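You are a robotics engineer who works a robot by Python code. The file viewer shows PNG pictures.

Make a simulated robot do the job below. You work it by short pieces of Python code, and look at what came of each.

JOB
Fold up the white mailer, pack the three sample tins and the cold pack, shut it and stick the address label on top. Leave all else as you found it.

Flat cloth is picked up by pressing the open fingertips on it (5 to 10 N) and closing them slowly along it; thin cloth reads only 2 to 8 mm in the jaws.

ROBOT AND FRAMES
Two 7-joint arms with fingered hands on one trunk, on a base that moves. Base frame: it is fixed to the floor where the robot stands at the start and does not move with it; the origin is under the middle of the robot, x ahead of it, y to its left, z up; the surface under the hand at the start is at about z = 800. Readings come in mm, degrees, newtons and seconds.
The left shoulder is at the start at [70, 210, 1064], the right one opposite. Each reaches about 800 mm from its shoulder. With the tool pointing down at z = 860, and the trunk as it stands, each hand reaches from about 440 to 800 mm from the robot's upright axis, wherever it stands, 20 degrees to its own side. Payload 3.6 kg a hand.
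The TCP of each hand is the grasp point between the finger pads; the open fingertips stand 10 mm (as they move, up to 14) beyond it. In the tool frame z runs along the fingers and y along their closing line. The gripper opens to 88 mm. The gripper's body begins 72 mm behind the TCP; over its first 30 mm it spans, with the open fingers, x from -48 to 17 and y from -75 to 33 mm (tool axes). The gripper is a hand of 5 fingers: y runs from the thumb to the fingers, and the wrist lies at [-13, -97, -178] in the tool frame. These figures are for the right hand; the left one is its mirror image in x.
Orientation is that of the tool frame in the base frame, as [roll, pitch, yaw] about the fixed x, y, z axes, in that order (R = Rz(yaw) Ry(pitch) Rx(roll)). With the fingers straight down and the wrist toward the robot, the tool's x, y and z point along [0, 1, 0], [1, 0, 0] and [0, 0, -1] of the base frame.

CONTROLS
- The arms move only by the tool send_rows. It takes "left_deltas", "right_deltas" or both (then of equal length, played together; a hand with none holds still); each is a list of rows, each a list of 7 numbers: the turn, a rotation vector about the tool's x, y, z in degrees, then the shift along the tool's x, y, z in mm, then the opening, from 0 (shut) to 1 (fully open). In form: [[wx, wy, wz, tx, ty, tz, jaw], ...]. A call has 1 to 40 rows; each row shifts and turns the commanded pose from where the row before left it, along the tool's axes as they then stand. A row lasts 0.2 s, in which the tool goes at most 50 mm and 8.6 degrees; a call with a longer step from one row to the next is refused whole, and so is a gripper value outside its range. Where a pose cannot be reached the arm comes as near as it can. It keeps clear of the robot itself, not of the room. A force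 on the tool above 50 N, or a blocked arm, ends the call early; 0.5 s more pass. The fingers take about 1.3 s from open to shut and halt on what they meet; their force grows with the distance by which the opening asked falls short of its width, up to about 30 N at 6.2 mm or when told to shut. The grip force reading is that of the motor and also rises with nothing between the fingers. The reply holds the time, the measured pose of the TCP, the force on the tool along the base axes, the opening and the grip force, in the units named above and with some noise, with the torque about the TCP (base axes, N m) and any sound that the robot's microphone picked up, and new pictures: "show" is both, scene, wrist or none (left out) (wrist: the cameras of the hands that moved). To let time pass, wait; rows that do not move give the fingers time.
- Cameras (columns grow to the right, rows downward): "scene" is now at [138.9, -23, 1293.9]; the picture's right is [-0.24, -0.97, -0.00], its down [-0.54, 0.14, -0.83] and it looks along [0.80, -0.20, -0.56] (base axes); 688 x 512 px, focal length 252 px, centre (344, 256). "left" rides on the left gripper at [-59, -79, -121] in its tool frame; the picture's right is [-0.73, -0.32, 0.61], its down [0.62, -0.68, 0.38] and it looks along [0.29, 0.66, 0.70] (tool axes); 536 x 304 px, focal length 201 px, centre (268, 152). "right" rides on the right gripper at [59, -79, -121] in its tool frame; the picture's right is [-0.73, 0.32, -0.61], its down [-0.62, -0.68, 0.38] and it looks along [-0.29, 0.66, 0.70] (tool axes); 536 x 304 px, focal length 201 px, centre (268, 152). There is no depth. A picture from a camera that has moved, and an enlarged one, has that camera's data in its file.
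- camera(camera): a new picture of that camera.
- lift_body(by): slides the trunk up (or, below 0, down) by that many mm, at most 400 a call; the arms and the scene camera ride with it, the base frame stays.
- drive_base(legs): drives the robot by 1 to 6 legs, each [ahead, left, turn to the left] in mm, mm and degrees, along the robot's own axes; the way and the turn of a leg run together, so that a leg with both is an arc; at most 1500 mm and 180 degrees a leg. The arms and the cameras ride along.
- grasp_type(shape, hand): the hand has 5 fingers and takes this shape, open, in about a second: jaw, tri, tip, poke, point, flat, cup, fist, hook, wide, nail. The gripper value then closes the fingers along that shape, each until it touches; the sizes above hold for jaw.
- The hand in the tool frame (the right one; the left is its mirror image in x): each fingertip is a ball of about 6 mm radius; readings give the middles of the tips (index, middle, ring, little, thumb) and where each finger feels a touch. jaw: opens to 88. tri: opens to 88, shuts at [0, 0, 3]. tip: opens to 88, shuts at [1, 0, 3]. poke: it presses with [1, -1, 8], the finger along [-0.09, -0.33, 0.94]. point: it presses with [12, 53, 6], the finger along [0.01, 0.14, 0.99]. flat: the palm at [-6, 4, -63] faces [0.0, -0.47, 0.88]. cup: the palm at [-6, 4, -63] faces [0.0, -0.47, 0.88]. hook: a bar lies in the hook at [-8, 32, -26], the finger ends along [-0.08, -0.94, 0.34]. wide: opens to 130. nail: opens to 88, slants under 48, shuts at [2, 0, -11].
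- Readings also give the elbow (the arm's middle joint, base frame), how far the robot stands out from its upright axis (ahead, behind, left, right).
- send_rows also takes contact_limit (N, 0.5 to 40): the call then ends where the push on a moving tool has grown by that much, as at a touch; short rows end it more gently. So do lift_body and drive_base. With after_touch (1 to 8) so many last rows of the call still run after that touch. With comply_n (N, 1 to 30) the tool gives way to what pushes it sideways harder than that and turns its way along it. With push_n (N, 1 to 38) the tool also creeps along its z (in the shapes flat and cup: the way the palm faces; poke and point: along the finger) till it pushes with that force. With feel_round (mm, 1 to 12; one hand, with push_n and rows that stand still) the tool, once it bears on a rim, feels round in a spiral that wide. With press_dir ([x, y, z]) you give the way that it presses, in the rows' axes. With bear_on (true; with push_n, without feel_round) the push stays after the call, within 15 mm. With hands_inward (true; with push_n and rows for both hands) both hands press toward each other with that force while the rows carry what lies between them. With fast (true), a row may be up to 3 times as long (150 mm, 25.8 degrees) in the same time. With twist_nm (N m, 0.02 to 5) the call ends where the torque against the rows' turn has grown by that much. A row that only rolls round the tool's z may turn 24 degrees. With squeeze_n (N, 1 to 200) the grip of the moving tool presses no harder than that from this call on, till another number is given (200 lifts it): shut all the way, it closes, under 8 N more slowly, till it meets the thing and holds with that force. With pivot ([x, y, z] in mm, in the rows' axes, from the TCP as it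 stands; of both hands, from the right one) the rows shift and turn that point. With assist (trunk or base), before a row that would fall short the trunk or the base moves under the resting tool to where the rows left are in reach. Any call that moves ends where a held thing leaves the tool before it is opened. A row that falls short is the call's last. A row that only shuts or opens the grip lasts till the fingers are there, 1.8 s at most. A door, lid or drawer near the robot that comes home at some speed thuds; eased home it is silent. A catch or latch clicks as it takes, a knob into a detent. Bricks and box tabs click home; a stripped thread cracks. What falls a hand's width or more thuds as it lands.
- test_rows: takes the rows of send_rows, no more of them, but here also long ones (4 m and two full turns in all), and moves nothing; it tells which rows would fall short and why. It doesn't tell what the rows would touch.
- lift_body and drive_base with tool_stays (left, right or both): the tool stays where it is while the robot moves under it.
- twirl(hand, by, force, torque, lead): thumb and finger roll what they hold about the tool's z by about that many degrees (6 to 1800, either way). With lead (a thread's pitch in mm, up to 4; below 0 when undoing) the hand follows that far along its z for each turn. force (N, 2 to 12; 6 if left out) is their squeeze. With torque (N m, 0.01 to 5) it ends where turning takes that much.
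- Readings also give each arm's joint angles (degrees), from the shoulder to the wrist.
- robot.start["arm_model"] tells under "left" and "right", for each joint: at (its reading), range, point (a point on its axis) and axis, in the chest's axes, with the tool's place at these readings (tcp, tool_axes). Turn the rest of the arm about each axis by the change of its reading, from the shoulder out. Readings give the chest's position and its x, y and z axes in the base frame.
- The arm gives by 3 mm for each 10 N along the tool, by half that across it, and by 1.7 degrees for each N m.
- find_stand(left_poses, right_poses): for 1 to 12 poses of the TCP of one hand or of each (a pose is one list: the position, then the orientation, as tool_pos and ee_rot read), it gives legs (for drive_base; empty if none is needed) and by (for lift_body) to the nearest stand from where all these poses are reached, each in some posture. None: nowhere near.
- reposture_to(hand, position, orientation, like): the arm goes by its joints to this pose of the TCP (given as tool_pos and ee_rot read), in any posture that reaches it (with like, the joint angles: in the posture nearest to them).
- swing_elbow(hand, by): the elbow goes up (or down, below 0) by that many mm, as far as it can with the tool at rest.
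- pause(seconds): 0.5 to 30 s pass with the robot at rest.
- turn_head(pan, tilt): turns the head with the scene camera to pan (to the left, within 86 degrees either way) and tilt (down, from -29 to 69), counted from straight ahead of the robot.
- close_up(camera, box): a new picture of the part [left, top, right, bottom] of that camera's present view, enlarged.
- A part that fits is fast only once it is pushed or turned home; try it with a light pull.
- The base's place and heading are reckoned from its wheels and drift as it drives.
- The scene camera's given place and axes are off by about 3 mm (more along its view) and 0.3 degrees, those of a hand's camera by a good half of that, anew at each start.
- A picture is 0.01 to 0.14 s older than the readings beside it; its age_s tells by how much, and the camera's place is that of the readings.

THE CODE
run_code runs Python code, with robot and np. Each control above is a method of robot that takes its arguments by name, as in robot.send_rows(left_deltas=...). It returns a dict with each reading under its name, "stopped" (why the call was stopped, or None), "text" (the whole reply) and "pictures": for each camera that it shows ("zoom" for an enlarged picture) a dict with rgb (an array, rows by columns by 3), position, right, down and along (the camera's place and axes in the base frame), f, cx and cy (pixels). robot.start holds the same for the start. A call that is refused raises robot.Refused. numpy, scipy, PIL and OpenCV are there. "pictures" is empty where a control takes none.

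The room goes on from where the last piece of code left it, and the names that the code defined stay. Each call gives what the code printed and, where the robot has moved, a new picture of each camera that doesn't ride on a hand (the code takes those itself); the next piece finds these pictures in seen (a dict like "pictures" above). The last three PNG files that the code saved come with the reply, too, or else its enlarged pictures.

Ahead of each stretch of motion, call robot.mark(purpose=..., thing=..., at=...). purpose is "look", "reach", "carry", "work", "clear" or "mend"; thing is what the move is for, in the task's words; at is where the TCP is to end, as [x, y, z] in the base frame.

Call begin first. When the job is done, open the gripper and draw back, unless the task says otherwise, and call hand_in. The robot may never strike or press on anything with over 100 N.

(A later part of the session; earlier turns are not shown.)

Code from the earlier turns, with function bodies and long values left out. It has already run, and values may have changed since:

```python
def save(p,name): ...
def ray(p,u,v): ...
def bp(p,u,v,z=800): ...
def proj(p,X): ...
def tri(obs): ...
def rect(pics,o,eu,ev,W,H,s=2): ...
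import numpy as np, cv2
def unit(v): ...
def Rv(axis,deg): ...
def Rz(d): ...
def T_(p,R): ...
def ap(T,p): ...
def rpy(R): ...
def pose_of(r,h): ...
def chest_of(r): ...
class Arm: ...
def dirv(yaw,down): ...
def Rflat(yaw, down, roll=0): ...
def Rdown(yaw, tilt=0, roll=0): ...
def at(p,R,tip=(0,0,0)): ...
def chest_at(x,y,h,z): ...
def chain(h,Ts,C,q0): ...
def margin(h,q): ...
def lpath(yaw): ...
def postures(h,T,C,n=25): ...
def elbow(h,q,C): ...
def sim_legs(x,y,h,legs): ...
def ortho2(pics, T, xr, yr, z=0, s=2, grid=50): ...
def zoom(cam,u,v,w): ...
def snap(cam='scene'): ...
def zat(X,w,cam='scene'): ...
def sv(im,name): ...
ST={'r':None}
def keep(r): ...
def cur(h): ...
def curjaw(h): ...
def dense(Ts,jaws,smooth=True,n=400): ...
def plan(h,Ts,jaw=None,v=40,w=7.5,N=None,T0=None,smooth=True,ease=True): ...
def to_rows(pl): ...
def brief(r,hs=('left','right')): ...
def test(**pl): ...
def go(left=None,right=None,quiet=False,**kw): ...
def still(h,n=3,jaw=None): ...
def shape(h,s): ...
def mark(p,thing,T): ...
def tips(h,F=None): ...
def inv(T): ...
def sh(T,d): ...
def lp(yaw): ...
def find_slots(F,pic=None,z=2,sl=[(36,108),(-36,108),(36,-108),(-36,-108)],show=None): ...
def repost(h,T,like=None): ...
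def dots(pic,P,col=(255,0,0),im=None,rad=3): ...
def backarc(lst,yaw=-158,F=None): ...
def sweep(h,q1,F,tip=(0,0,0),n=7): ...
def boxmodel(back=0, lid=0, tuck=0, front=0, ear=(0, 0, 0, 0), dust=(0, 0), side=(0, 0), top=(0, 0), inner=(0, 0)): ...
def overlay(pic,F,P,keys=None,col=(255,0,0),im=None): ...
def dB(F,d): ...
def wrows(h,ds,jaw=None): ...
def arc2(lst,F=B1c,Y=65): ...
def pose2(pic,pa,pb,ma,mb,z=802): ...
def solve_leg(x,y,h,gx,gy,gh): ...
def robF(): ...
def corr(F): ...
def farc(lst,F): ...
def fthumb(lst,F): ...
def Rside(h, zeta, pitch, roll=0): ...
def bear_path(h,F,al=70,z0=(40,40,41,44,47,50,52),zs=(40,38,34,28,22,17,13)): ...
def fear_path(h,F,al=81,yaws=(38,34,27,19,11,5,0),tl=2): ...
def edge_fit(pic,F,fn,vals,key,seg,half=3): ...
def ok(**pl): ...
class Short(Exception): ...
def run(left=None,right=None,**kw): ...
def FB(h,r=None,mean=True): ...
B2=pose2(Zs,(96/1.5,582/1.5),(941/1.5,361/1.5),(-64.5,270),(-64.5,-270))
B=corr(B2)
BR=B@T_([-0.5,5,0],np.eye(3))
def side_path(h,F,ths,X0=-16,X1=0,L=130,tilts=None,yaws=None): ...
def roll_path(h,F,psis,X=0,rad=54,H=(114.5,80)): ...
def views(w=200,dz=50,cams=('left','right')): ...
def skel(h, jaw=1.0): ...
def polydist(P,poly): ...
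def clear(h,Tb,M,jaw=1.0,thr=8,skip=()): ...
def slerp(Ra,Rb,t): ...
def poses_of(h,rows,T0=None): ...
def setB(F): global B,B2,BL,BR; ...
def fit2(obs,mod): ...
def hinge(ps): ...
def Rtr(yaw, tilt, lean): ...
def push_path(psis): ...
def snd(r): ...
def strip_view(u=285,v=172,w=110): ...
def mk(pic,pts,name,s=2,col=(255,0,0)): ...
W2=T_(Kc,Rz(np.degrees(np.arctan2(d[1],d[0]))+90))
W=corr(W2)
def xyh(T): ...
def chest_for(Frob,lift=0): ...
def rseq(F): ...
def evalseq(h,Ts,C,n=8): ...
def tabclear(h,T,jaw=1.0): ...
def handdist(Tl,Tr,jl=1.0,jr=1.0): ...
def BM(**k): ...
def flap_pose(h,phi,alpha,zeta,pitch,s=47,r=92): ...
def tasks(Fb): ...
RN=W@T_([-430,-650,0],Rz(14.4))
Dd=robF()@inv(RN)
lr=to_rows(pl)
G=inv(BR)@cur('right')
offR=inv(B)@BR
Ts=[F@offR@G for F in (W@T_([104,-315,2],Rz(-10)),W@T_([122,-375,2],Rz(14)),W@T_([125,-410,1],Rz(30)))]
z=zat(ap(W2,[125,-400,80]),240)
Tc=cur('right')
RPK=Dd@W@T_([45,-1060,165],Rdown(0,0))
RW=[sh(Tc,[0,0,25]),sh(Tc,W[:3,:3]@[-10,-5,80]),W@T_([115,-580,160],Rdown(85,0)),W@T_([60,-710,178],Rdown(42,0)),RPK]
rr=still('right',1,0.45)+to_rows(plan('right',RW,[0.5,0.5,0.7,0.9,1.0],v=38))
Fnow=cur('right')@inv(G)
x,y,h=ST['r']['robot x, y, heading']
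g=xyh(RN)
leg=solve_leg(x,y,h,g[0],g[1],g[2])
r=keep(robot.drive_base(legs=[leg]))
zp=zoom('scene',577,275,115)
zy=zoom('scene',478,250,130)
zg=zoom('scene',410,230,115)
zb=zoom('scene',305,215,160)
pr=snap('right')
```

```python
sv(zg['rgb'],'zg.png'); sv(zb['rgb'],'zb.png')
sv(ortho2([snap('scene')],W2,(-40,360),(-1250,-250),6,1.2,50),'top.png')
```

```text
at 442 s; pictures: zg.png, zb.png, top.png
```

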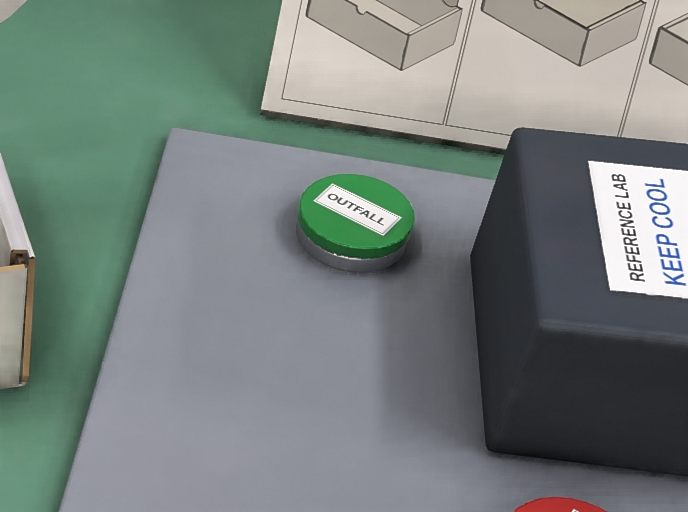

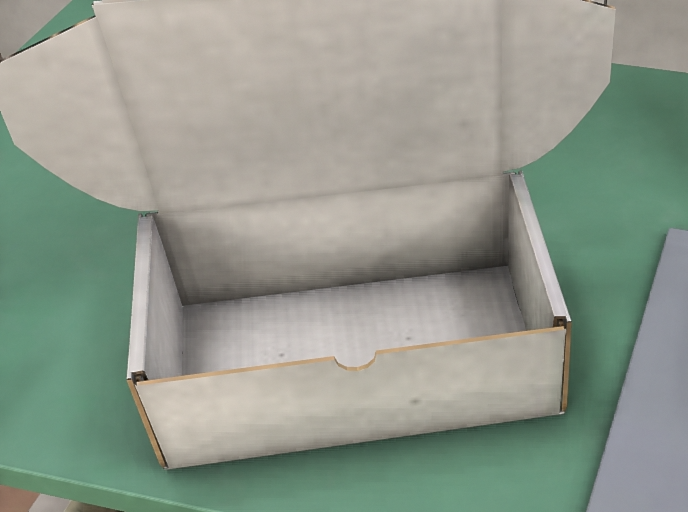

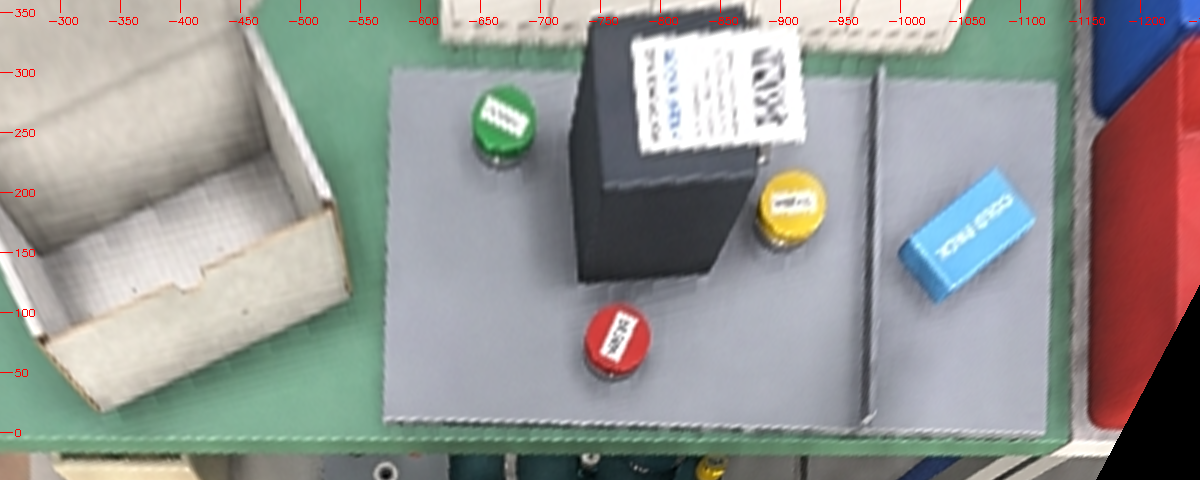

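```python
def fix(p):
    q=dict(p); q['position']=list(np.array(p['position'])+robF()[:3,:3]@[-10,1.5,0]); return q
iW=inv(W)
def toW(X): return np.round(ap(iW,X),1)
zp_,zy_,zg_=fix(zp),fix(zy),fix(zg)
for (a,b) in [((210,238),(393,267)),((356,166),(495,275)),((497,262),(499,336)),((347,347),(395,338))]:
    X,e=tri([(zp_,*a),(pr,b[0]/2,b[1]/2)]); print('pack top',toW(X),np.round(e,1),toW(bp(zp_,*a,820)),toW(bp(pr,b[0]/2,b[1]/2,820)))
for a in ((191,260),(326,366)): print('pack bottom',toW(bp(zp_,*a,806)))
X,e=tri([(zy_,752/1.5,431/1.5),(pr,304/2,157/2)]); print('yellow',toW(X),e)
for nm,a,b in (('label FR',(755,320),(262,69)),('label BR',(690,141),(335,30)),('disp foot',(534,529),(169,129)),('plate',(669,342),(197,46))):
    X,e=tri([(zy_,a[0]/1.5,a[1]/1.5),(pr,b[0]/2,b[1]/2)]); print(nm,toW(X),np.round(e,1))
for zz in (820,824):
    print(zz,'yellow',toW(bp(zy_,752/1.5,431/1.5,zz)),'red',toW(bp(zy_,277/1.5,616/1.5,zz)),'green',toW(bp(zg_,357,210,zz)))
    print('dia',np.linalg.norm(bp(zg_,299,210,zz)-bp(zg_,415,213,zz)))
print('green front bottom',toW(bp(zg_,355,271,806)),'red front bottom',toW(bp(zy_,268/1.5,720/1.5,806)))
obs=[bp(zb,165,469,800),bp(zb,566,414,800),bp(zb,184,305,802),bp(zb,511,266,802)]
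F=fit2(obs,[(-72,118),(-72,-118),(69,108),(69,-108)]); print(xyh(inv(W2)@F)); setB(F)
def BM(**k):
    d=dict(back=89,lid=3,tuck=0,front=88,ear=(90,90,90,90),dust=(0,0),side=(90,90),top=(90,90),inner=(90,90)); d.update(k); return boxmodel(**d)
sv(overlay(zb,B2,BM(),['base','back','front','sl','sr','il','ir','lid','dl','dr']),'o.png')
```

```text
pack top [ 138.5 -987.6   30.6] [0.6 0.6] [ 148.6 -996.3   20. ] [ 146.5 -987.1   20. ]
pack top [  195.8 -1054.8    29.9] [2.8 2.8] [  203.1 -1063.4    20. ] [  208.7 -1056.9    20. ]
pack top [  147.5 -1082.6    34.4] [0.3 0.3] [  162.3 -1097.8    20. ] [  158.4 -1087.6    20. ]
pack top [   94.4 -1018.7    31.8] [0. 0.] [  105.4 -1029.5    20. ] [  100.6 -1019.9    20. ]
pack bottom [ 149.1 -997.6    6. ]
pack bottom [  107.2 -1031.7     6. ]
yellow [ 163.7 -895.1   31.7] [0.5140259923593138, 0.5140259923590987]
label FR [ 147.8 -868.3   87.6] [0.9 0.9]
label BR [ 219.8 -861.3   88.8] [1. 1.]
disp foot [ 124.8 -835.9   15.9] [1.6 1.6]
plate [ 133.3 -844.9   85.8] [0.3 0.3]
820 yellow [ 175.7 -902.4   20. ] red [  67.6 -760.4   20. ] green [ 244.6 -668.4   20. ]
dia 52.823452738041965
824 yellow [ 171.4 -899.9   24. ] red [  64.2 -759.2   24. ] green [ 239.7 -667.9   24. ]
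dia 52.35702048428442
green front bottom [ 218.8 -672.1    6. ] red front bottom [  41.5 -761.6    6. ]
res [[-1.2, 0.6], [-0.9, -1.7], [1.3, -0.0], [0.7, 1.1]]
[ 133.8 -406.7   24.6]
at 442 s; pictures: o.png
```

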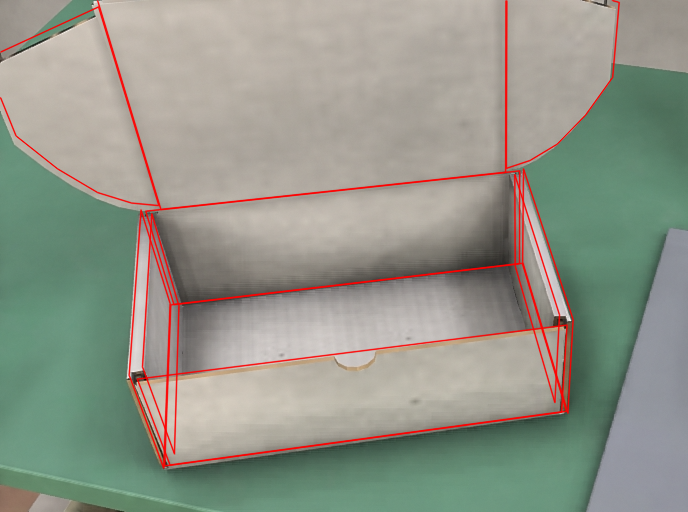

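```python
zr=zoom('right',152,80,90); 
def blob(p,fn):
    a=np.asarray(p['rgb']).astype(int); m=fn(a[...,0],a[...,1],a[...,2]).astype(np.uint8)
    m=cv2.morphologyEx(m,cv2.MORPH_CLOSE,np.ones((3,3),np.uint8))
    cs,_=cv2.findContours(m,cv2.RETR_EXTERNAL,cv2.CHAIN_APPROX_NONE); c=max(cs,key=cv2.contourArea); return cv2.convexHull(c)[:,0]+0.5
COL={'yellow':lambda R,G,B_:(R>130)&(G>95)&(B_<0.45*R)&(G>0.6*R),'red':lambda R,G,B_:(R>80)&(G<0.5*R)&(B_<0.5*R),'green':lambda R,G,B_:(G>70)&(R<0.45*G)&(B_<0.58*G),'pack':lambda R,G,B_:(B_>130)&(R<0.6*B_)&(G>0.6*B_)}
def tinpos(p,nm,z=818):
    h=blob(p,COL[nm]); P=np.array([ap(iW,bp(p,u,v,z)) for u,v in h])[:,:2].astype(np.float32)
    (cx,cy),(a,b),an=cv2.fitEllipse(P); print(nm,np.round([cx,cy,a,b],1)); return np.array([cx,cy])
ye=tinpos(zr,'yellow'); ys=tinpos(zy_,'yellow'); rs=tinpos(zy_,'red'); gs=tinpos(zg_,'green')
print('disp',toW(bp(zy_,163/1.5,481/1.5,806)),toW(bp(zy_,534/1.5,529/1.5,806)),toW(bp(pr,169/2,129/2,806)),toW(bp(zg_,471,257,806)))
print('label',[toW(bp(pr,u/2,v/2,888)) for u,v in ((262,69),(335,30))],[toW(bp(zy_,u/1.5,v/1.5,888)) for u,v in ((755,320),(690,141),(297,100),(325,270))])
sv(zr['rgb'],'zr.png')
```

```text
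yellow [ 173.3 -891.4   52.5   57.3]
yellow [ 175.5 -902.8   50.8   58. ]
red [  67.  -760.4   52.2   56.8]
green [ 243.5 -668.2   51.2   57.5]
disp [ 124.3 -731.9    6. ] [ 132.1 -840.5    6. ] [ 132.5 -829.1    6. ] [ 241.4 -722.9    6. ]
label [array([ 148.7, -867.9,   88. ]), array([ 219.2, -861.4,   88. ])] [array([ 145.9, -867.7,   88. ]), array([ 222.5, -862.2,   88. ]), array([ 213.8, -749.2,   88. ]), array([ 137.8, -754.7,   88. ])]
at 442 s; pictures: zr.png
```

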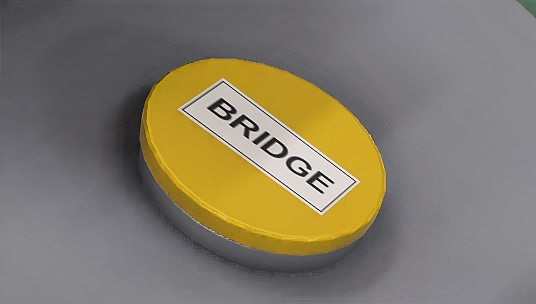

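```python
RY=Rtr(5,0,6)
Ts=[W@T_([135,-945,125],Rtr(4,0,4)),W@T_([173,-896.5,64],RY)]
mark('reach','yellow sample tin',W@T_([173,-891,19],RY))
r=run(right=plan('right',Ts,[0.9,0.85],v=40))
def look(nm,xy,z=818,w=150):
    p=snap('right'); u,v=proj(p,ap(W,[xy[0],xy[1],z-800])); q=zoom('right',u,v,w); c=tinpos(q,nm,z)
    sv(cv2.resize(p['rgb'],None,fx=2,fy=2,interpolation=cv2.INTER_CUBIC),'r.png'); sv(q['rgb'],'zr.png'); return c
ye=look('yellow',ye); print(toW(cur('right')[:3,3]))
```

```text
t 445.3 stopped: None
 right pos [882.7, 39.6, 864.7] rot [179.6, -6.0, -94.7] F [0.8, -0.1, 0.3] M [0.01, -0.02, -0.01] open 75.5 grip 0.1 q [98.5, 80.1, -103.9, 107.2, 68.0, -52.0, 46.6]
   right joints allow a turn about the tool's z of: [80.0, -90.0]
yellow [ 173.9 -895.3   52.2   55.1]
[ 172.5 -894.6   64.7]
at 445 s; pictures: scene, r.png, zr.png
```

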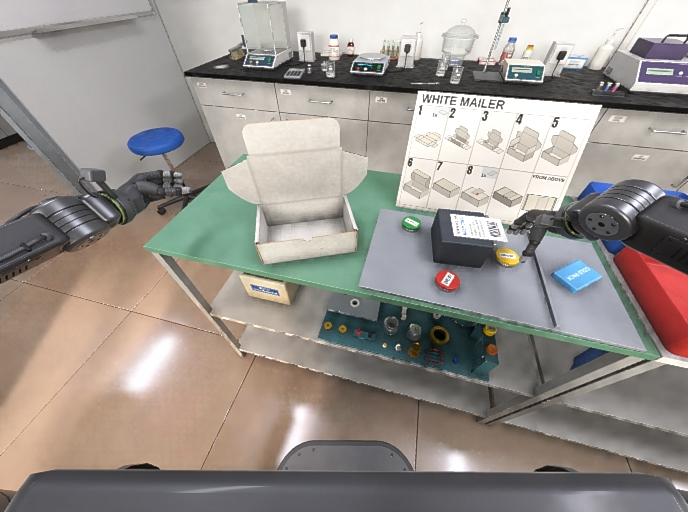

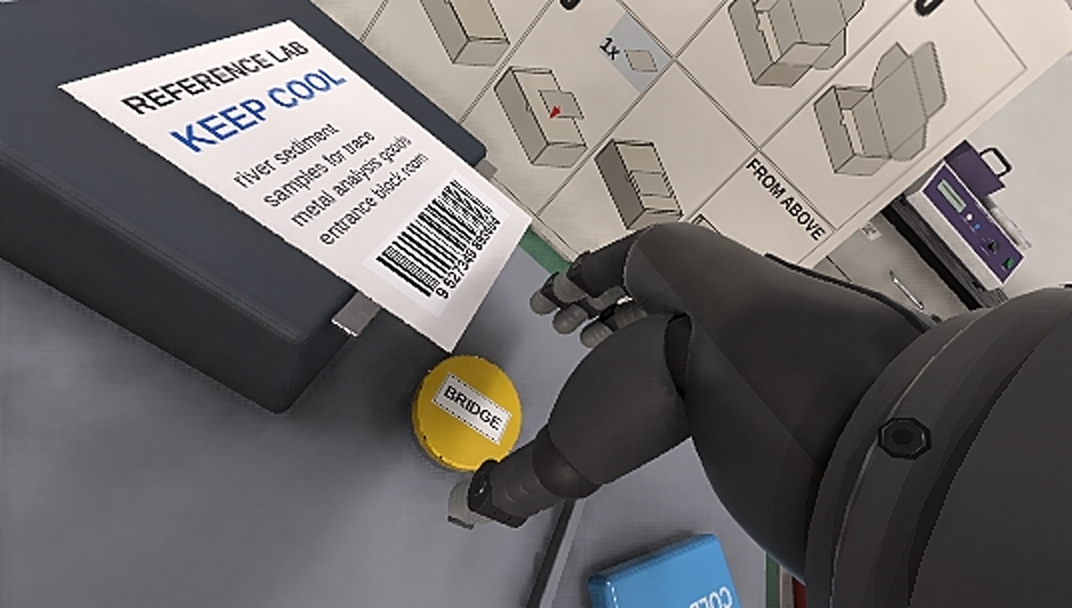

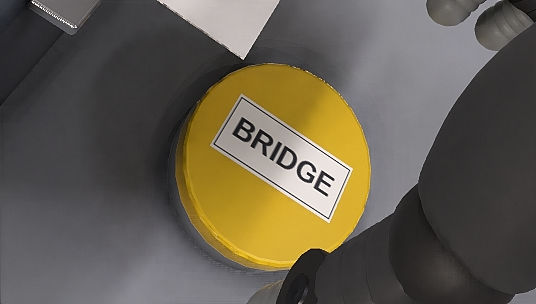

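```python
prL=snap('right'); prLz=zoom('right',150,95,300)
Tg=W@T_([ye[0],ye[1]+1,19.5],RY)
r=run(right=to_rows(plan('right',[Tg],0.8,v=18))+still('right',1,0.0),squeeze_n=12); snd(r)
print(toW(cur('right')[:3,3]),ST['r']['right_fingertips'])
z=zoom('scene',510,250,115); sv(z['rgb'],'z.png')
```

```text
t 447.9 stopped: None
 right pos [881.5, 42.0, 817.5] rot [179.1, -5.9, -94.6] F [-0.1, 0.6, 0.1] M [0.02, 0.01, -0.03] open 43.9 grip 12.0 q [92.6, 79.0, -105.9, 105.7, 62.2, -45.0, 50.7]
   right_touch: [[5.1, 24.8, 2.4], [-6.9, 23.7, 1.6], -, -, [1.0, -24.2, 0.3]]
   right joints allow a turn about the tool's z of: [100.0, -100.0]
[ 174.1 -896.8   17.5] [[4.5, 29.2, 2.6], [-9.0, 28.3, 3.1], [-22.8, 23.5, -0.5], [-36.6, 23.3, -10.4], [-0.4, -29.5, 2.5]]
at 448 s; pictures: scene, z.png
```

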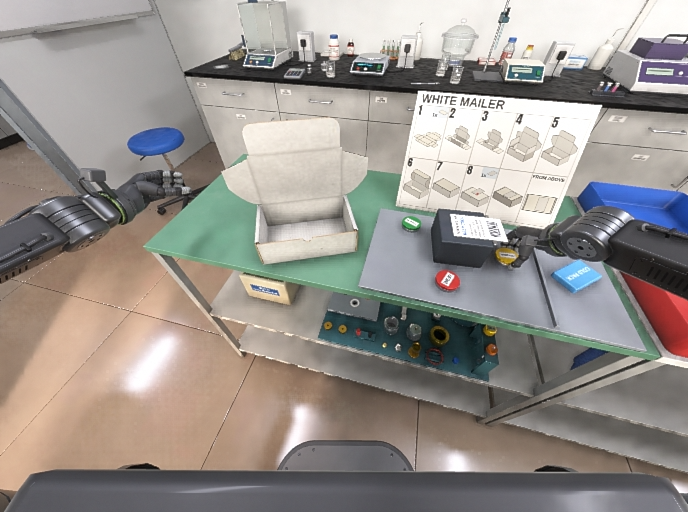

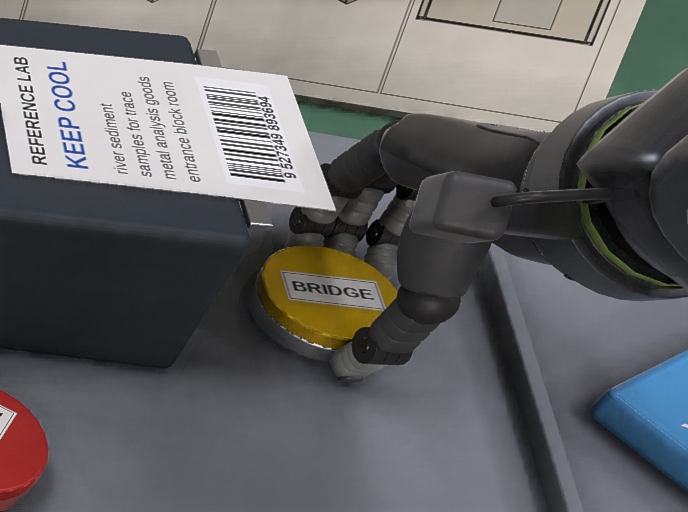

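```python
def place_path(Rg_w,yawB,xy,zg,via):
    # Rg_w: grasp orientation in W; the thing keeps its level and only turns about the upright
    y0=np.degrees(np.arctan2(Rg_w[1,1],Rg_w[0,1])); yb=xyh(iW@BR)[2]; dy=yb+yawB-y0
    Ts=[W@T_(p,Rz(dy*f)@Rg_w) for p,f in via]; Rf=W[:3,:3]@Rz(dy)@Rg_w
    Ts+=[T_(ap(BR,[xy[0]-12,xy[1]-25,118]),Rf),T_(ap(BR,[xy[0],xy[1],80]),Rf),T_(ap(BR,[xy[0],xy[1],zg+9]),Rf)]
    return Ts
Rg=(iW@cur('right'))[:3,:3]
Ts=place_path(Rg,0,(0,66),13.5,[([168,-908,50],0),([135,-900,122],0.1),([90,-720,145],0.5),([95,-520,135],0.9)])
pl=plan('right',Ts,0.0,v=42); rr=to_rows(pl)
print(len(rr),[(np.round((inv(BR)@T)[:3,3]).tolist(),clear('right',inv(BR)@T,BM(),0.53,thr=10)) for T in poses_of('right',rr)][8:])
mark('carry','yellow sample tin',BR@T_([0,66,13],np.eye(3)))
r=run(right=rr); snd(r)
r=go(right=still('right',3,0.0)); print('weight',FB('right'))
z=zat(ap(B2,[0,0,40]),150); sv(z['rgb'],'z.png')
p=snap('right'); sv(cv2.resize(p['rgb'],None,fx=2,fy=2,interpolation=cv2.INTER_CUBIC),'r.png')
```

```text
20 [([-158.0, -236.0, 144.0], []), ([-141.0, -200.0, 143.0], []), ([-122.0, -165.0, 141.0], []), ([-103.0, -130.0, 138.0], []), ([-83.0, -95.0, 135.0], []), ([-65.0, -59.0, 133.0], []), ([-46.0, -24.0, 130.0], []), ([-27.0, 12.0, 125.0], []), ([-10.0, 46.0, 115.0], []), ([-0.0, 66.0, 83.0], []), ([0.0, 66.0, 43.0], []), ([0.0, 66.0, 23.0], [])]
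t 453.4 stopped: None
 right pos [855.8, -517.0, 824.9] rot [179.3, -5.8, -75.1] F [1.0, 1.0, -0.4] M [-0.01, -0.02, -0.03] open 40.5 grip 11.9 q [83.9, -7.4, -93.7, 60.7, 53.4, -62.2, 69.9]
   right_touch: [[3.7, 26.0, 1.5], [-6.6, 23.0, 2.8], -, -, [1.1, -23.6, 0.6]]
   right joints allow a turn about the tool's z of: [30.0, -70.0]
t 454.1 stopped: None
 right pos [855.8, -517.0, 824.9] rot [179.3, -5.8, -75.1] F [0.7, 1.0, -0.7] M [-0.03, 0.0, 0.02] open 40.7 grip 12.2 q [83.9, -7.4, -93.7, 60.7, 53.4, -62.2, 69.8]
   left_mean force: [-0.04, -0.25, -0.1]
   right_mean force: [0.03, 0.07, -0.53]
   right_touch: [[4.1, 25.8, 2.3], [-7.0, 23.3, 2.8], -, -, [-0.5, -23.9, 0.6]]
   right joints allow a turn about the tool's z of: [30.0, -70.0]
weight [-0.  -0.1 -0.5]
at 454 s; pictures: scene, z.png, r.png
```

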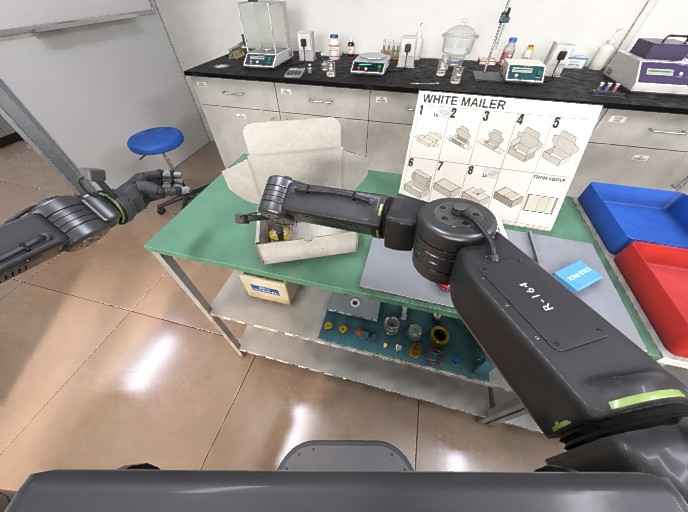

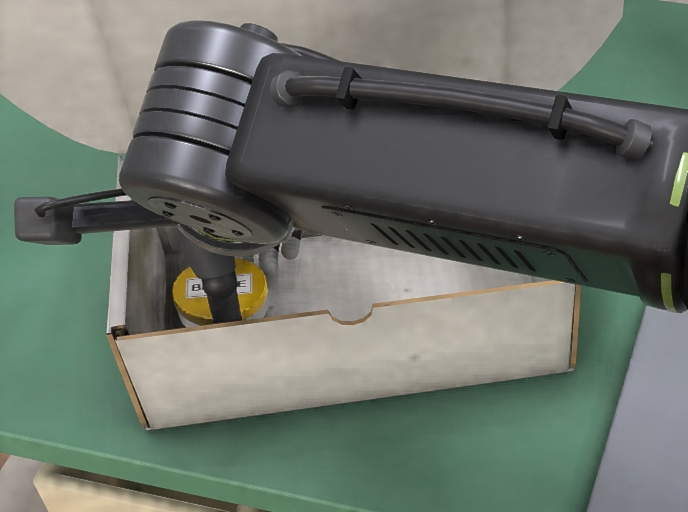

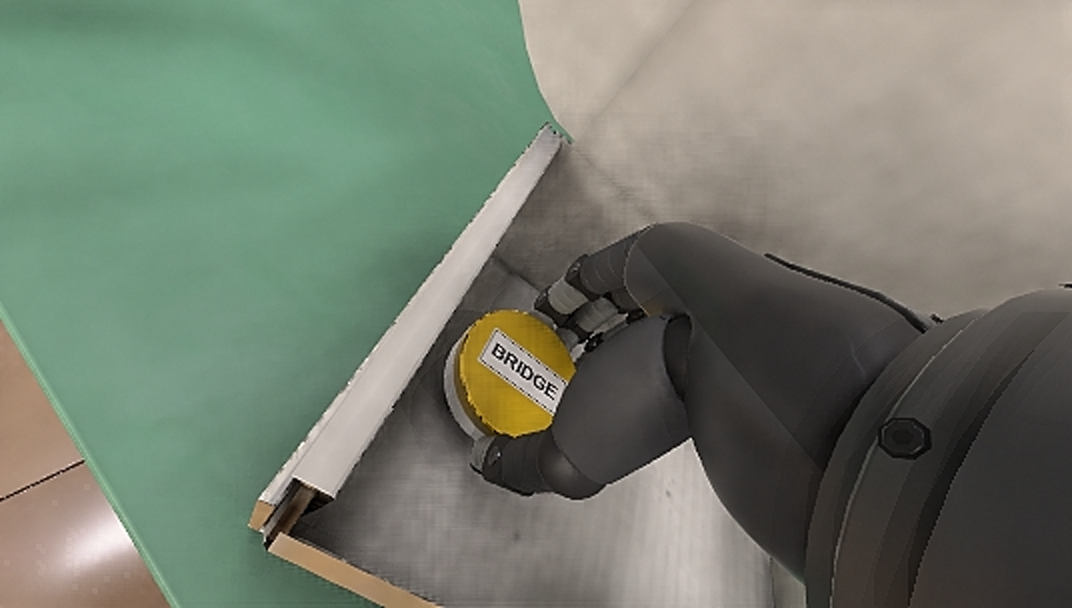

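```python
def setdown(dz=14,jaw=0.72):
    r=run(right=wrows('right',[[0,0,-dz/4]]*4,0.0),contact_limit=3); snd(r); print(np.round((inv(BR)@cur('right'))[:3,3],1))
def leave(nxt,jaws,jaw=0.72):
    Tc=cur('right'); Ts=[sh(Tc,[0,0,55]),sh(Tc,dB(B,[-12,-22,104]))]+nxt
    rr=still('right',1,jaw)+to_rows(plan('right',Ts,[jaw,jaw]+jaws,v=42))
    for x in rr[:4]: x[6]=jaw
    return rr
setdown()
RG=Rdown(25,0); gw=gs+[-1,6]
rr=leave([BR@T_([-22,-130,128],Rdown(0,0)),W@T_([gw[0]-12,gw[1]+8,112],RG),W@T_([gw[0],gw[1],62],RG)],[0.8,0.82,0.82])
print([c for T,x in zip(poses_of('right',rr),rr) for c in clear('right',inv(BR)@T,BM(),x[6],thr=10) if 'base' not in c and 'table' not in c])
mark('reach','green sample tin',W@T_([gw[0],gw[1],18],RG))
r=run(right=rr); snd(r)
ge=look('green',gw); print(toW(cur('right')[:3,3]))
z=zat(ap(B2,[0,0,40]),150); sv(z['rgb'],'z.png')
```

```text
t 455.7 stopped: stopped in row 4 (right hand): the force on the tool changed by as much as was asked; the commanded pose now lies on the row's line, as far along as the tool got
 right pos [855.7, -516.6, 813.7] rot [179.3, -5.7, -75.1] F [0.1, -0.1, 0.8] M [0.0, 0.02, 0.01] open 40.7 grip 11.8 q [82.7, -7.4, -94.0, 60.3, 52.2, -61.5, 70.2]
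   right_touch: [[4.4, 26.2, 1.6], [-8.7, 23.1, 3.4], -, -, [-0.1, -25.1, 1.9]]
   right joints allow a turn about the tool's z of: [30.0, -70.0]
   stopped in row 4 (right hand): the force on the tool changed by as much as was asked; the commanded pose now lies on the row's line, as far along as the tool got
[ 1.1 66.  13.7]
[]
t 460.2 stopped: None
 right pos [775.8, -177.4, 860.5] rot [179.9, -0.2, -74.5] F [-0.4, 0.7, 0.3] M [0.0, -0.01, -0.01] open 72.3 grip 0.0 q [91.6, 40.7, -96.8, 84.0, 68.5, -53.7, 40.9]
   right joints allow a turn about the tool's z of: [90.0, -70.0]
green [ 241.7 -664.    53.1   53.7]
[ 241.1 -662.6   60.5]
at 460 s; pictures: scene, r.png, zr.png, z.png
```

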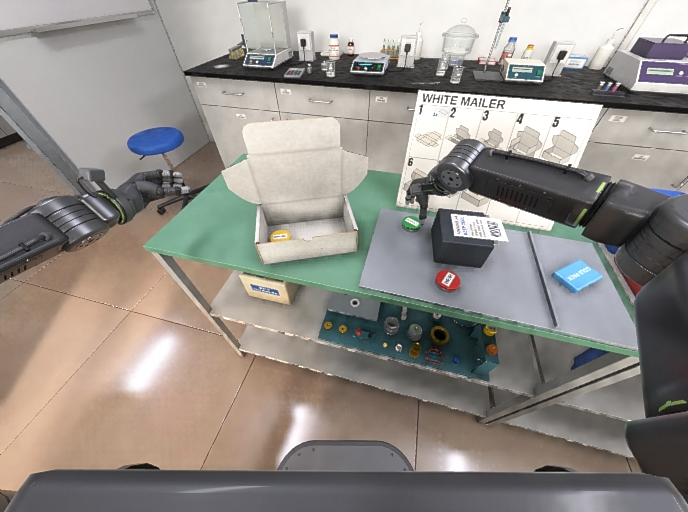

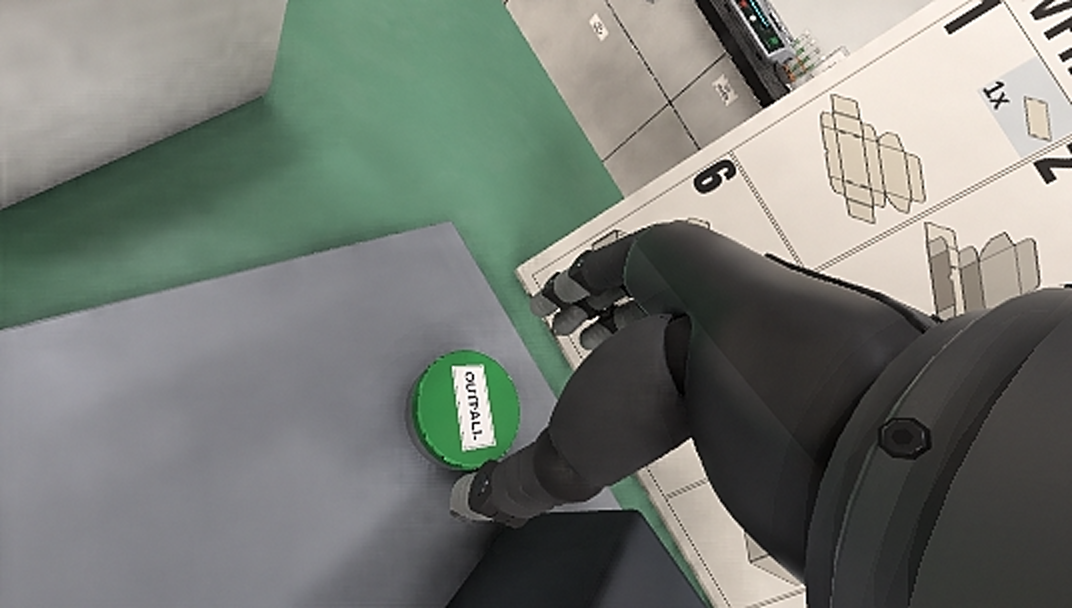

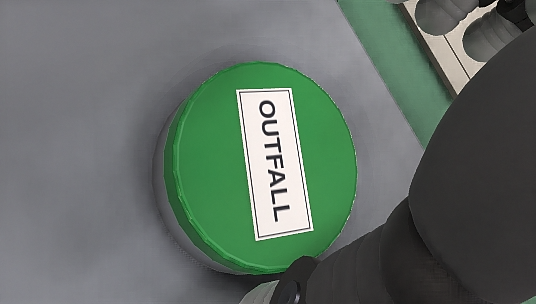

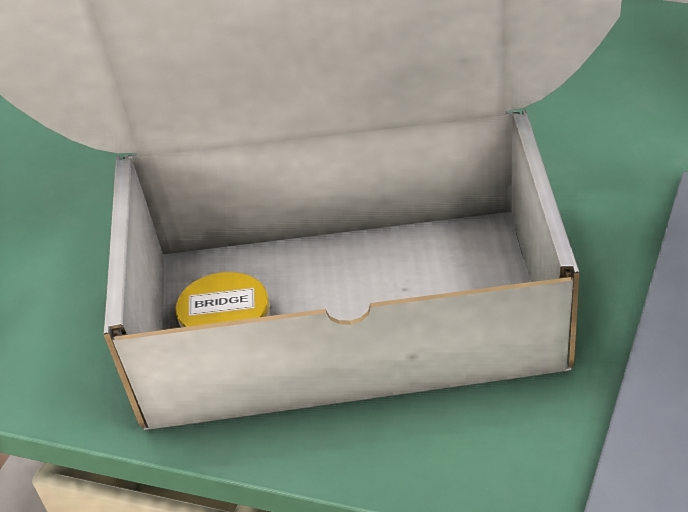

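```python
def grip(xy,R,zz=18.5,jaw=0.8,sq=12,dx=1.5):
    Tg=W@T_(np.r_[xy,zz]+R[:,0]*dx,R)
    r=run(right=to_rows(plan('right',[Tg],jaw,v=18))+still('right',1,0.0),squeeze_n=sq); snd(r)
    print(toW(cur('right')[:3,3])); return r
r=grip(ge,RG)
assert r['right_opening']>35
Rg=(iW@cur('right'))[:3,:3]
Ts=place_path(Rg,0,(0,10),13.5,[([ge[0]-6,ge[1]+3,70],0),([ge[0]-35,ge[1]+35,122],0.4)])
rr=to_rows(plan('right',Ts,0.0,v=42))
print([c for T in poses_of('right',rr) for c in clear('right',inv(BR)@T,BM(),0.53,thr=12) if 'base' not in c and 'table' not in c])
mark('carry','green sample tin',BR@T_([0,10,13],np.eye(3)))
r=run(right=rr); snd(r)
setdown()
p=snap('right'); sv(cv2.resize(p['rgb'],None,fx=2,fy=2,interpolation=cv2.INTER_CUBIC),'r.png')
```

```text
t 463.2 stopped: None
 right pos [775.8, -178.1, 818.6] rot [179.9, -0.4, -75.0] F [-0.8, -0.1, -0.2] M [0.0, 0.02, 0.0] open 43.6 grip 12.5 q [88.1, 39.6, -99.4, 82.2, 65.0, -49.2, 43.8]
   right_touch: [[5.0, 23.7, 2.8], [-8.2, 22.5, 2.8], -, -, [0.3, -25.8, 0.7]]
   right joints allow a turn about the tool's z of: [90.0, -70.0]
[ 240.9 -661.9   18.6]
[]
t 466.2 stopped: None
 right pos [840.4, -462.5, 821.3] rot [180.0, -0.2, -75.1] F [0.1, 0.3, 0.1] M [0.0, -0.02, 0.01] open 41.0 grip 12.0 q [88.8, -0.7, -100.5, 67.3, 57.9, -62.5, 69.3]
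   right_touch: [[5.8, 23.4, 2.8], [-7.4, 23.3, 3.3], -, -, [0.1, -25.3, 1.5]]
   right joints allow a turn about the tool's z of: [40.0, -80.0]
t 467.7 stopped: stopped in row 4 (right hand): the force on the tool changed by as much as was asked; the commanded pose now lies on the row's line, as far along as the tool got
 right pos [840.3, -461.8, 813.3] rot [180.0, -0.2, -75.1] F [1.2, -0.5, -0.4] M [-0.03, 0.04, 0.01] open 41.1 grip 11.8 q [87.6, -1.0, -100.6, 66.7, 56.9, -61.9, 69.5]
   right_touch: [[4.3, 24.6, 3.3], [-7.7, 23.3, 3.3], -, -, [-0.1, -24.3, 1.3]]
   right joints allow a turn about the tool's z of: [40.0, -80.0]
   stopped in row 4 (right hand): the force on the tool changed by as much as was asked; the commanded pose now lies on the row's line, as far along as the tool got
[ 1.9  9.1 13.3]
at 468 s; pictures: scene, r.png
```

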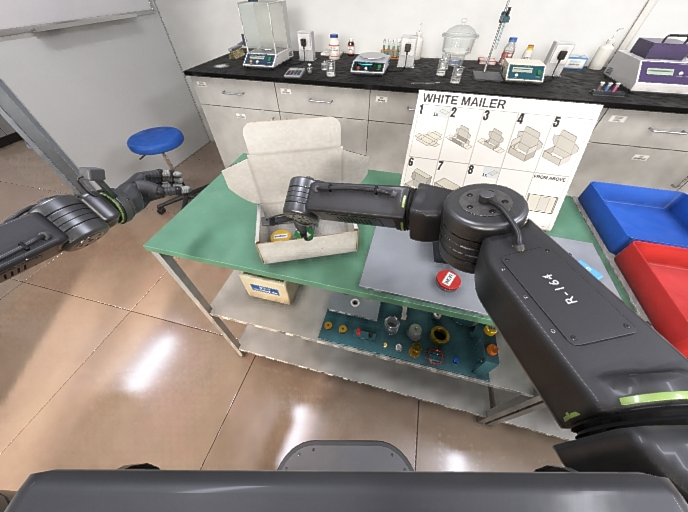

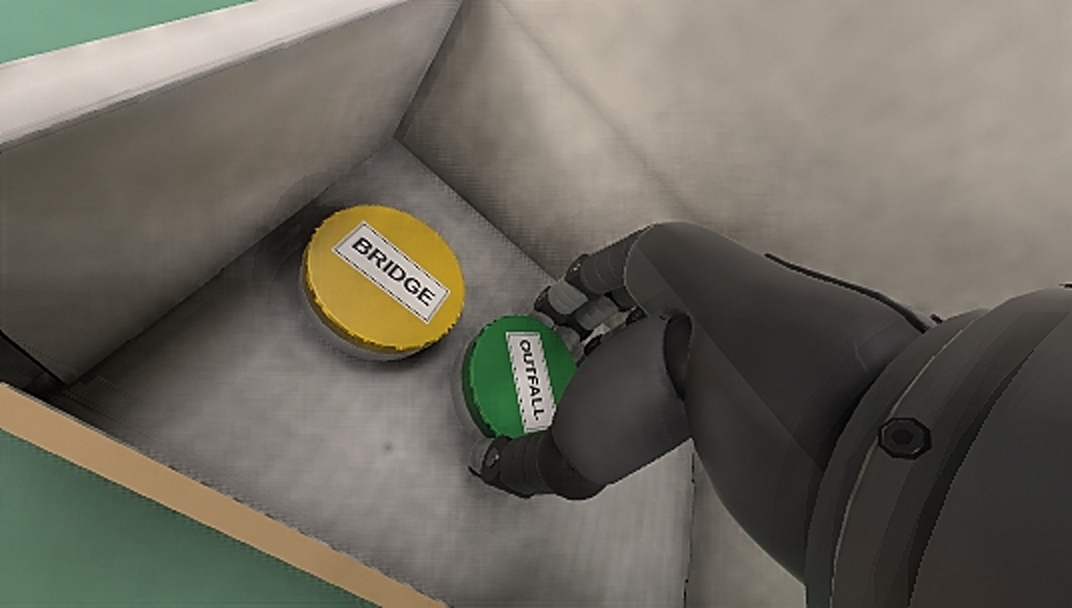

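```python
RR_=Rdown(90,0); rw=rs+[-1,5]
rr=leave([W@T_([75,-560,128],Rdown(50,0)),W@T_([58,-720,112],Rdown(82,0)),W@T_([rw[0]-2,rw[1],62],RR_)],[0.8,0.8,0.8])
print([c for T,x in zip(poses_of('right',rr),rr) for c in clear('right',inv(BR)@T,BM(),x[6],thr=10) if 'base' not in c and 'table' not in c])
def dispclear(T,jaw=1.0,h='right'):
    N,P,R=skel(h,jaw); Tw=iW@T; Q=P@Tw[:3,:3].T+Tw[:3,3]; Q=(Q-[186,-776,0])@Rz(4.5)
    d=np.linalg.norm(np.maximum(np.abs(Q-[0,0,42])-[59,55,42],0),axis=1)-R; i=d.argmin(); return N[i],round(float(d[i]))
print([dispclear(T,0.8) for T in poses_of('right',rr)[-6:]],dispclear(W@T_([rw[0],rw[1],18],RR_),0.8))
mark('reach','red sample tin',W@T_([rw[0],rw[1],18],RR_))
r=run(right=rr); snd(r)
re_=look('red',rw); print(toW(cur('right')[:3,3]))
```

```text
[]
[('th', 109), ('th', 88), ('th', 78), ('rg', 55), ('lt', 25), ('lt', 19)] ('lt', 9)
t 473.1 stopped: None
 right pos [964.5, -116.9, 861.2] rot [-179.7, 0.0, -9.8] F [-0.5, 0.7, -0.8] M [-0.01, 0.01, 0.03] open 71.7 grip 0.0 q [85.8, 70.0, -89.2, 110.6, 111.2, -58.4, -42.4]
   right joints allow a turn about the tool's z of: [170.0, -70.0]
red [  66.9 -752.5   53.3   56.1]
[  65.4 -754.2   61.2]
at 473 s; pictures: scene, r.png, zr.png
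```

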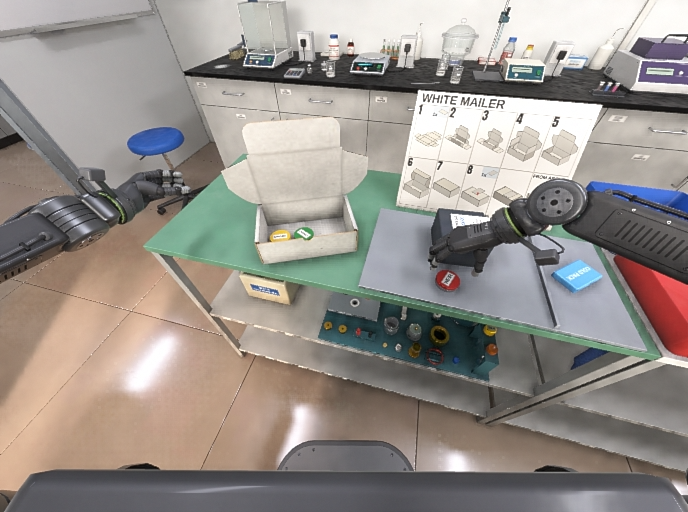

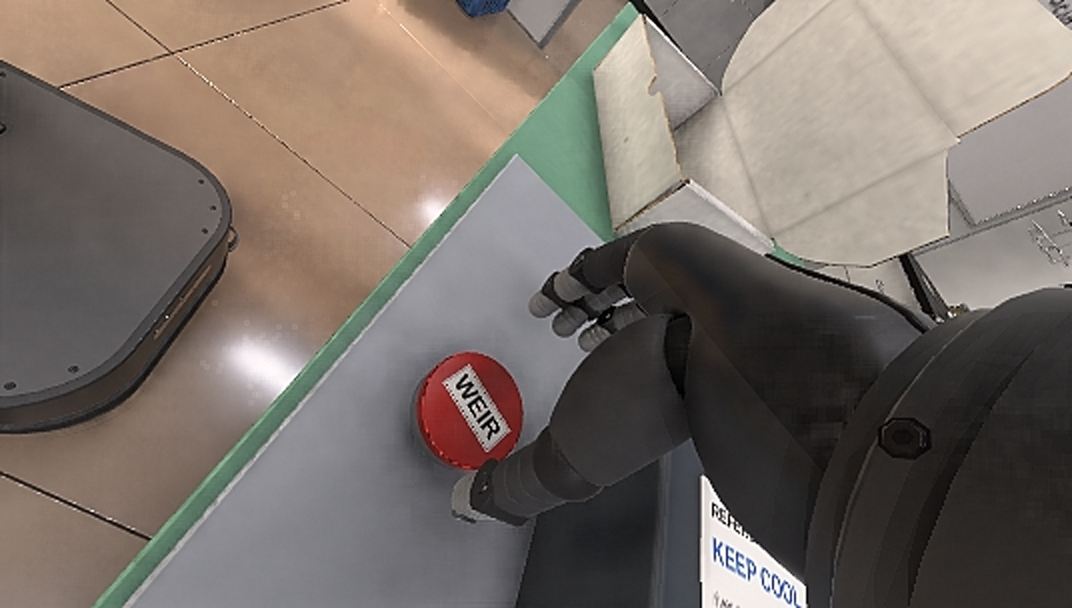

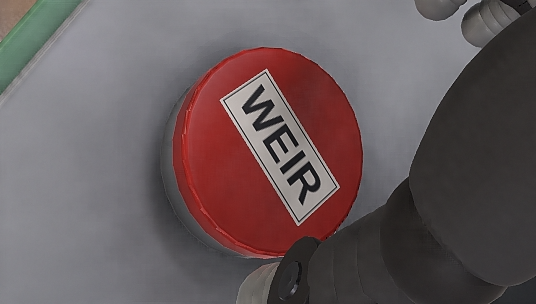

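```python
r=grip(re_,RR_,dx=2)
assert r['right_opening']>35
Rg=(iW@cur('right'))[:3,:3]
Ts=place_path(Rg,0,(0,-46),13.5,[([re_[0]-8,re_[1]+6,65],0.03),([55,-660,120],0.4),([85,-550,125],0.8)])
rr=to_rows(plan('right',Ts,0.0,v=42))
print([c for T in poses_of('right',rr) for c in clear('right',inv(BR)@T,BM(),0.53,thr=14) if 'base' not in c and 'table' not in c],[dispclear(T,0.53) for T in poses_of('right',rr)[:5]])
mark('carry','red sample tin',BR@T_([0,-46,13],np.eye(3)))
r=run(right=rr); snd(r)
setdown()
p=snap('right'); sv(cv2.resize(p['rgb'],None,fx=2,fy=2,interpolation=cv2.INTER_CUBIC),'r.png')
```

```text
t 476.2 stopped: None
 right pos [967.0, -117.5, 818.5] rot [179.9, -0.1, -9.8] F [0.4, 0.3, 0.2] M [0.01, 0.0, -0.04] open 41.6 grip 12.2 q [80.3, 69.4, -90.6, 109.6, 109.2, -53.1, -45.2]
   right_touch: [[4.6, 22.1, 2.7], [-8.9, 22.9, 2.5], [-20.7, 18.6, 0.3], -, [0.3, -25.3, 1.0]]
   right joints allow a turn about the tool's z of: [90.0, -80.0]
[  62.8 -754.1   18.5]
[] [('lt', 18), ('lt', 25), ('lt', 46), ('lt', 68), ('lt', 88)]
t 480.4 stopped: None
 right pos [826.8, -409.3, 823.2] rot [179.9, 0.1, -75.1] F [0.1, 0.3, -0.4] M [0.02, 0.02, 0.03] open 41.1 grip 12.2 q [87.9, 8.3, -98.5, 74.2, 55.9, -62.4, 66.9]
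   right_touch: [[5.0, 21.6, 1.9], [-7.8, 22.7, 1.4], [-21.2, 18.5, 0.0], -, [-1.3, -25.6, 0.4]]
   right joints allow a turn about the tool's z of: [60.0, -80.0]
t 481.9 stopped: stopped in row 4 (right hand): the force on the tool changed by as much as was asked; the commanded pose now lies on the row's line, as far along as the tool got
 right pos [829.2, -408.8, 812.8] rot [179.9, 0.1, -75.1] F [1.2, -0.9, -0.4] M [0.01, 0.0, 0.04] open 41.1 grip 11.6 q [86.6, 8.2, -98.8, 74.0, 54.6, -61.8, 67.5]
   right_touch: [[5.0, 22.3, 1.6], [-7.7, 22.5, 3.0], [-19.9, 17.3, -0.2], -, [0.2, -25.6, 2.0]]
   right joints allow a turn about the tool's z of: [60.0, -80.0]
   stopped in row 4 (right hand): the force on the tool changed by as much as was asked; the commanded pose now lies on the row's line, as far along as the tool got
[ -1.  -45.   12.8]
at 482 s; pictures: scene, r.png
```

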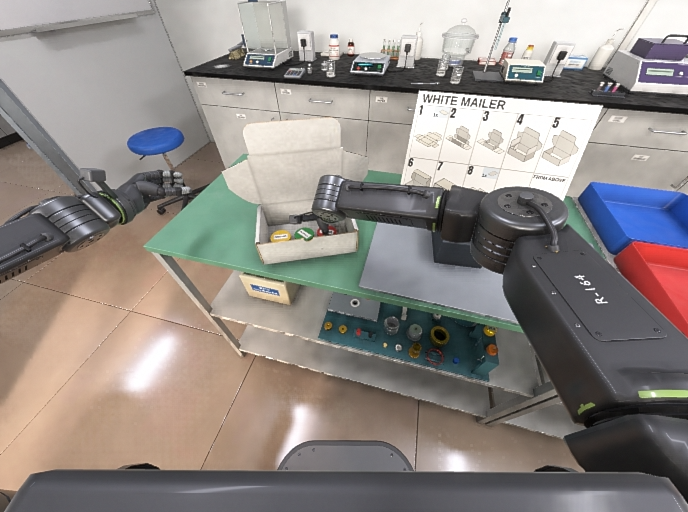

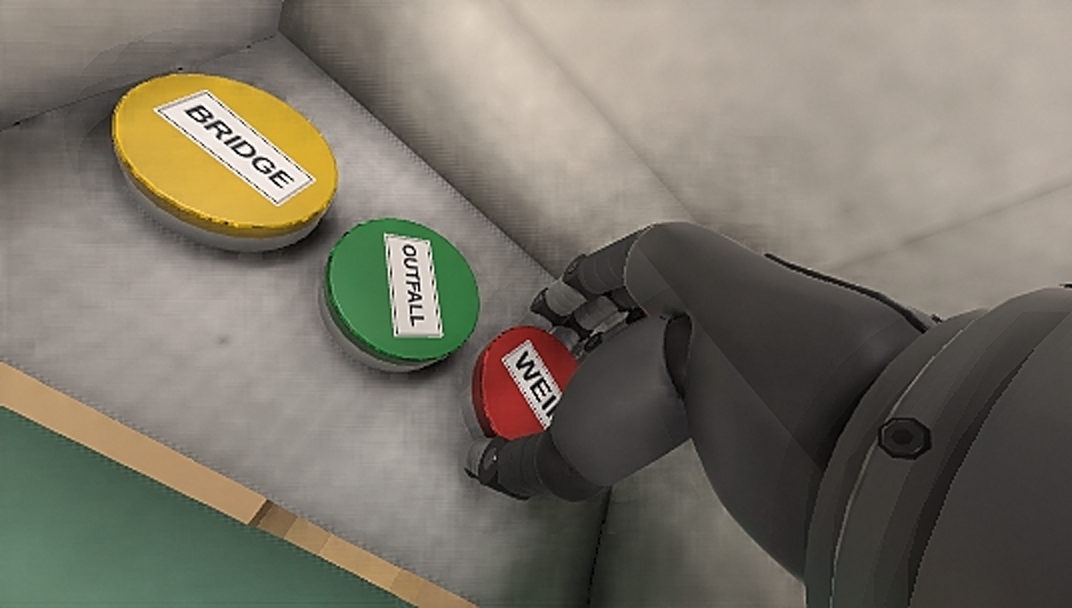

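```python
RPk=Rdown(40.5,0); pw=np.array([153.5,-1040])
rr=leave([W@T_([105,-640,135],Rdown(28,0)),W@T_([125,-900,135],Rdown(36,0)),W@T_([pw[0]-3,pw[1]+12,95],RPk),W@T_([pw[0],pw[1],62],RPk)],[0.8,0.9,0.95,0.95])
print([c for T,x in zip(poses_of('right',rr),rr) for c in clear('right',inv(BR)@T,BM(),x[6],thr=10) if 'base' not in c and 'table' not in c],min(dispclear(T,0.9)[1] for T in poses_of('right',rr)))
mark('reach','cold pack',W@T_([pw[0],pw[1],18],RPk))
r=run(right=rr); snd(r)
p=snap('right'); sv(cv2.resize(p['rgb'],None,fx=2,fy=2,interpolation=cv2.INTER_CUBIC),'r.png')
u,v=proj(p,ap(W,[pw[0],pw[1],18])); q=zoom('right',u,v,200); sv(q['rgb'],'zr.png')
h=blob(q,COL['pack']); P=np.array([ap(iW,bp(q,u,v,817)) for u,v in h])[:,:2].astype(np.float32); print(cv2.minAreaRect(P))
print(toW(cur('right')[:3,3]))
```

```text
[] 42
t 488.4 stopped: None
 right pos [925.5, 179.1, 859.4] rot [179.8, -0.2, -59.5] F [0.8, -0.5, 1.1] M [-0.05, -0.04, 0.0] open 83.4 grip 0.0 q [90.1, 89.2, -94.8, 83.2, 113.7, -54.9, -40.2]
   right joints allow a turn about the tool's z of: [90.0, -40.0]
((151.7713623046875, -1036.2392578125), (60.50325393676758, 86.77105712890625), 39.78031539916992)
[  154.  -1039.3    59.4]
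at 488 s; pictures: scene, r.png, zr.png
```

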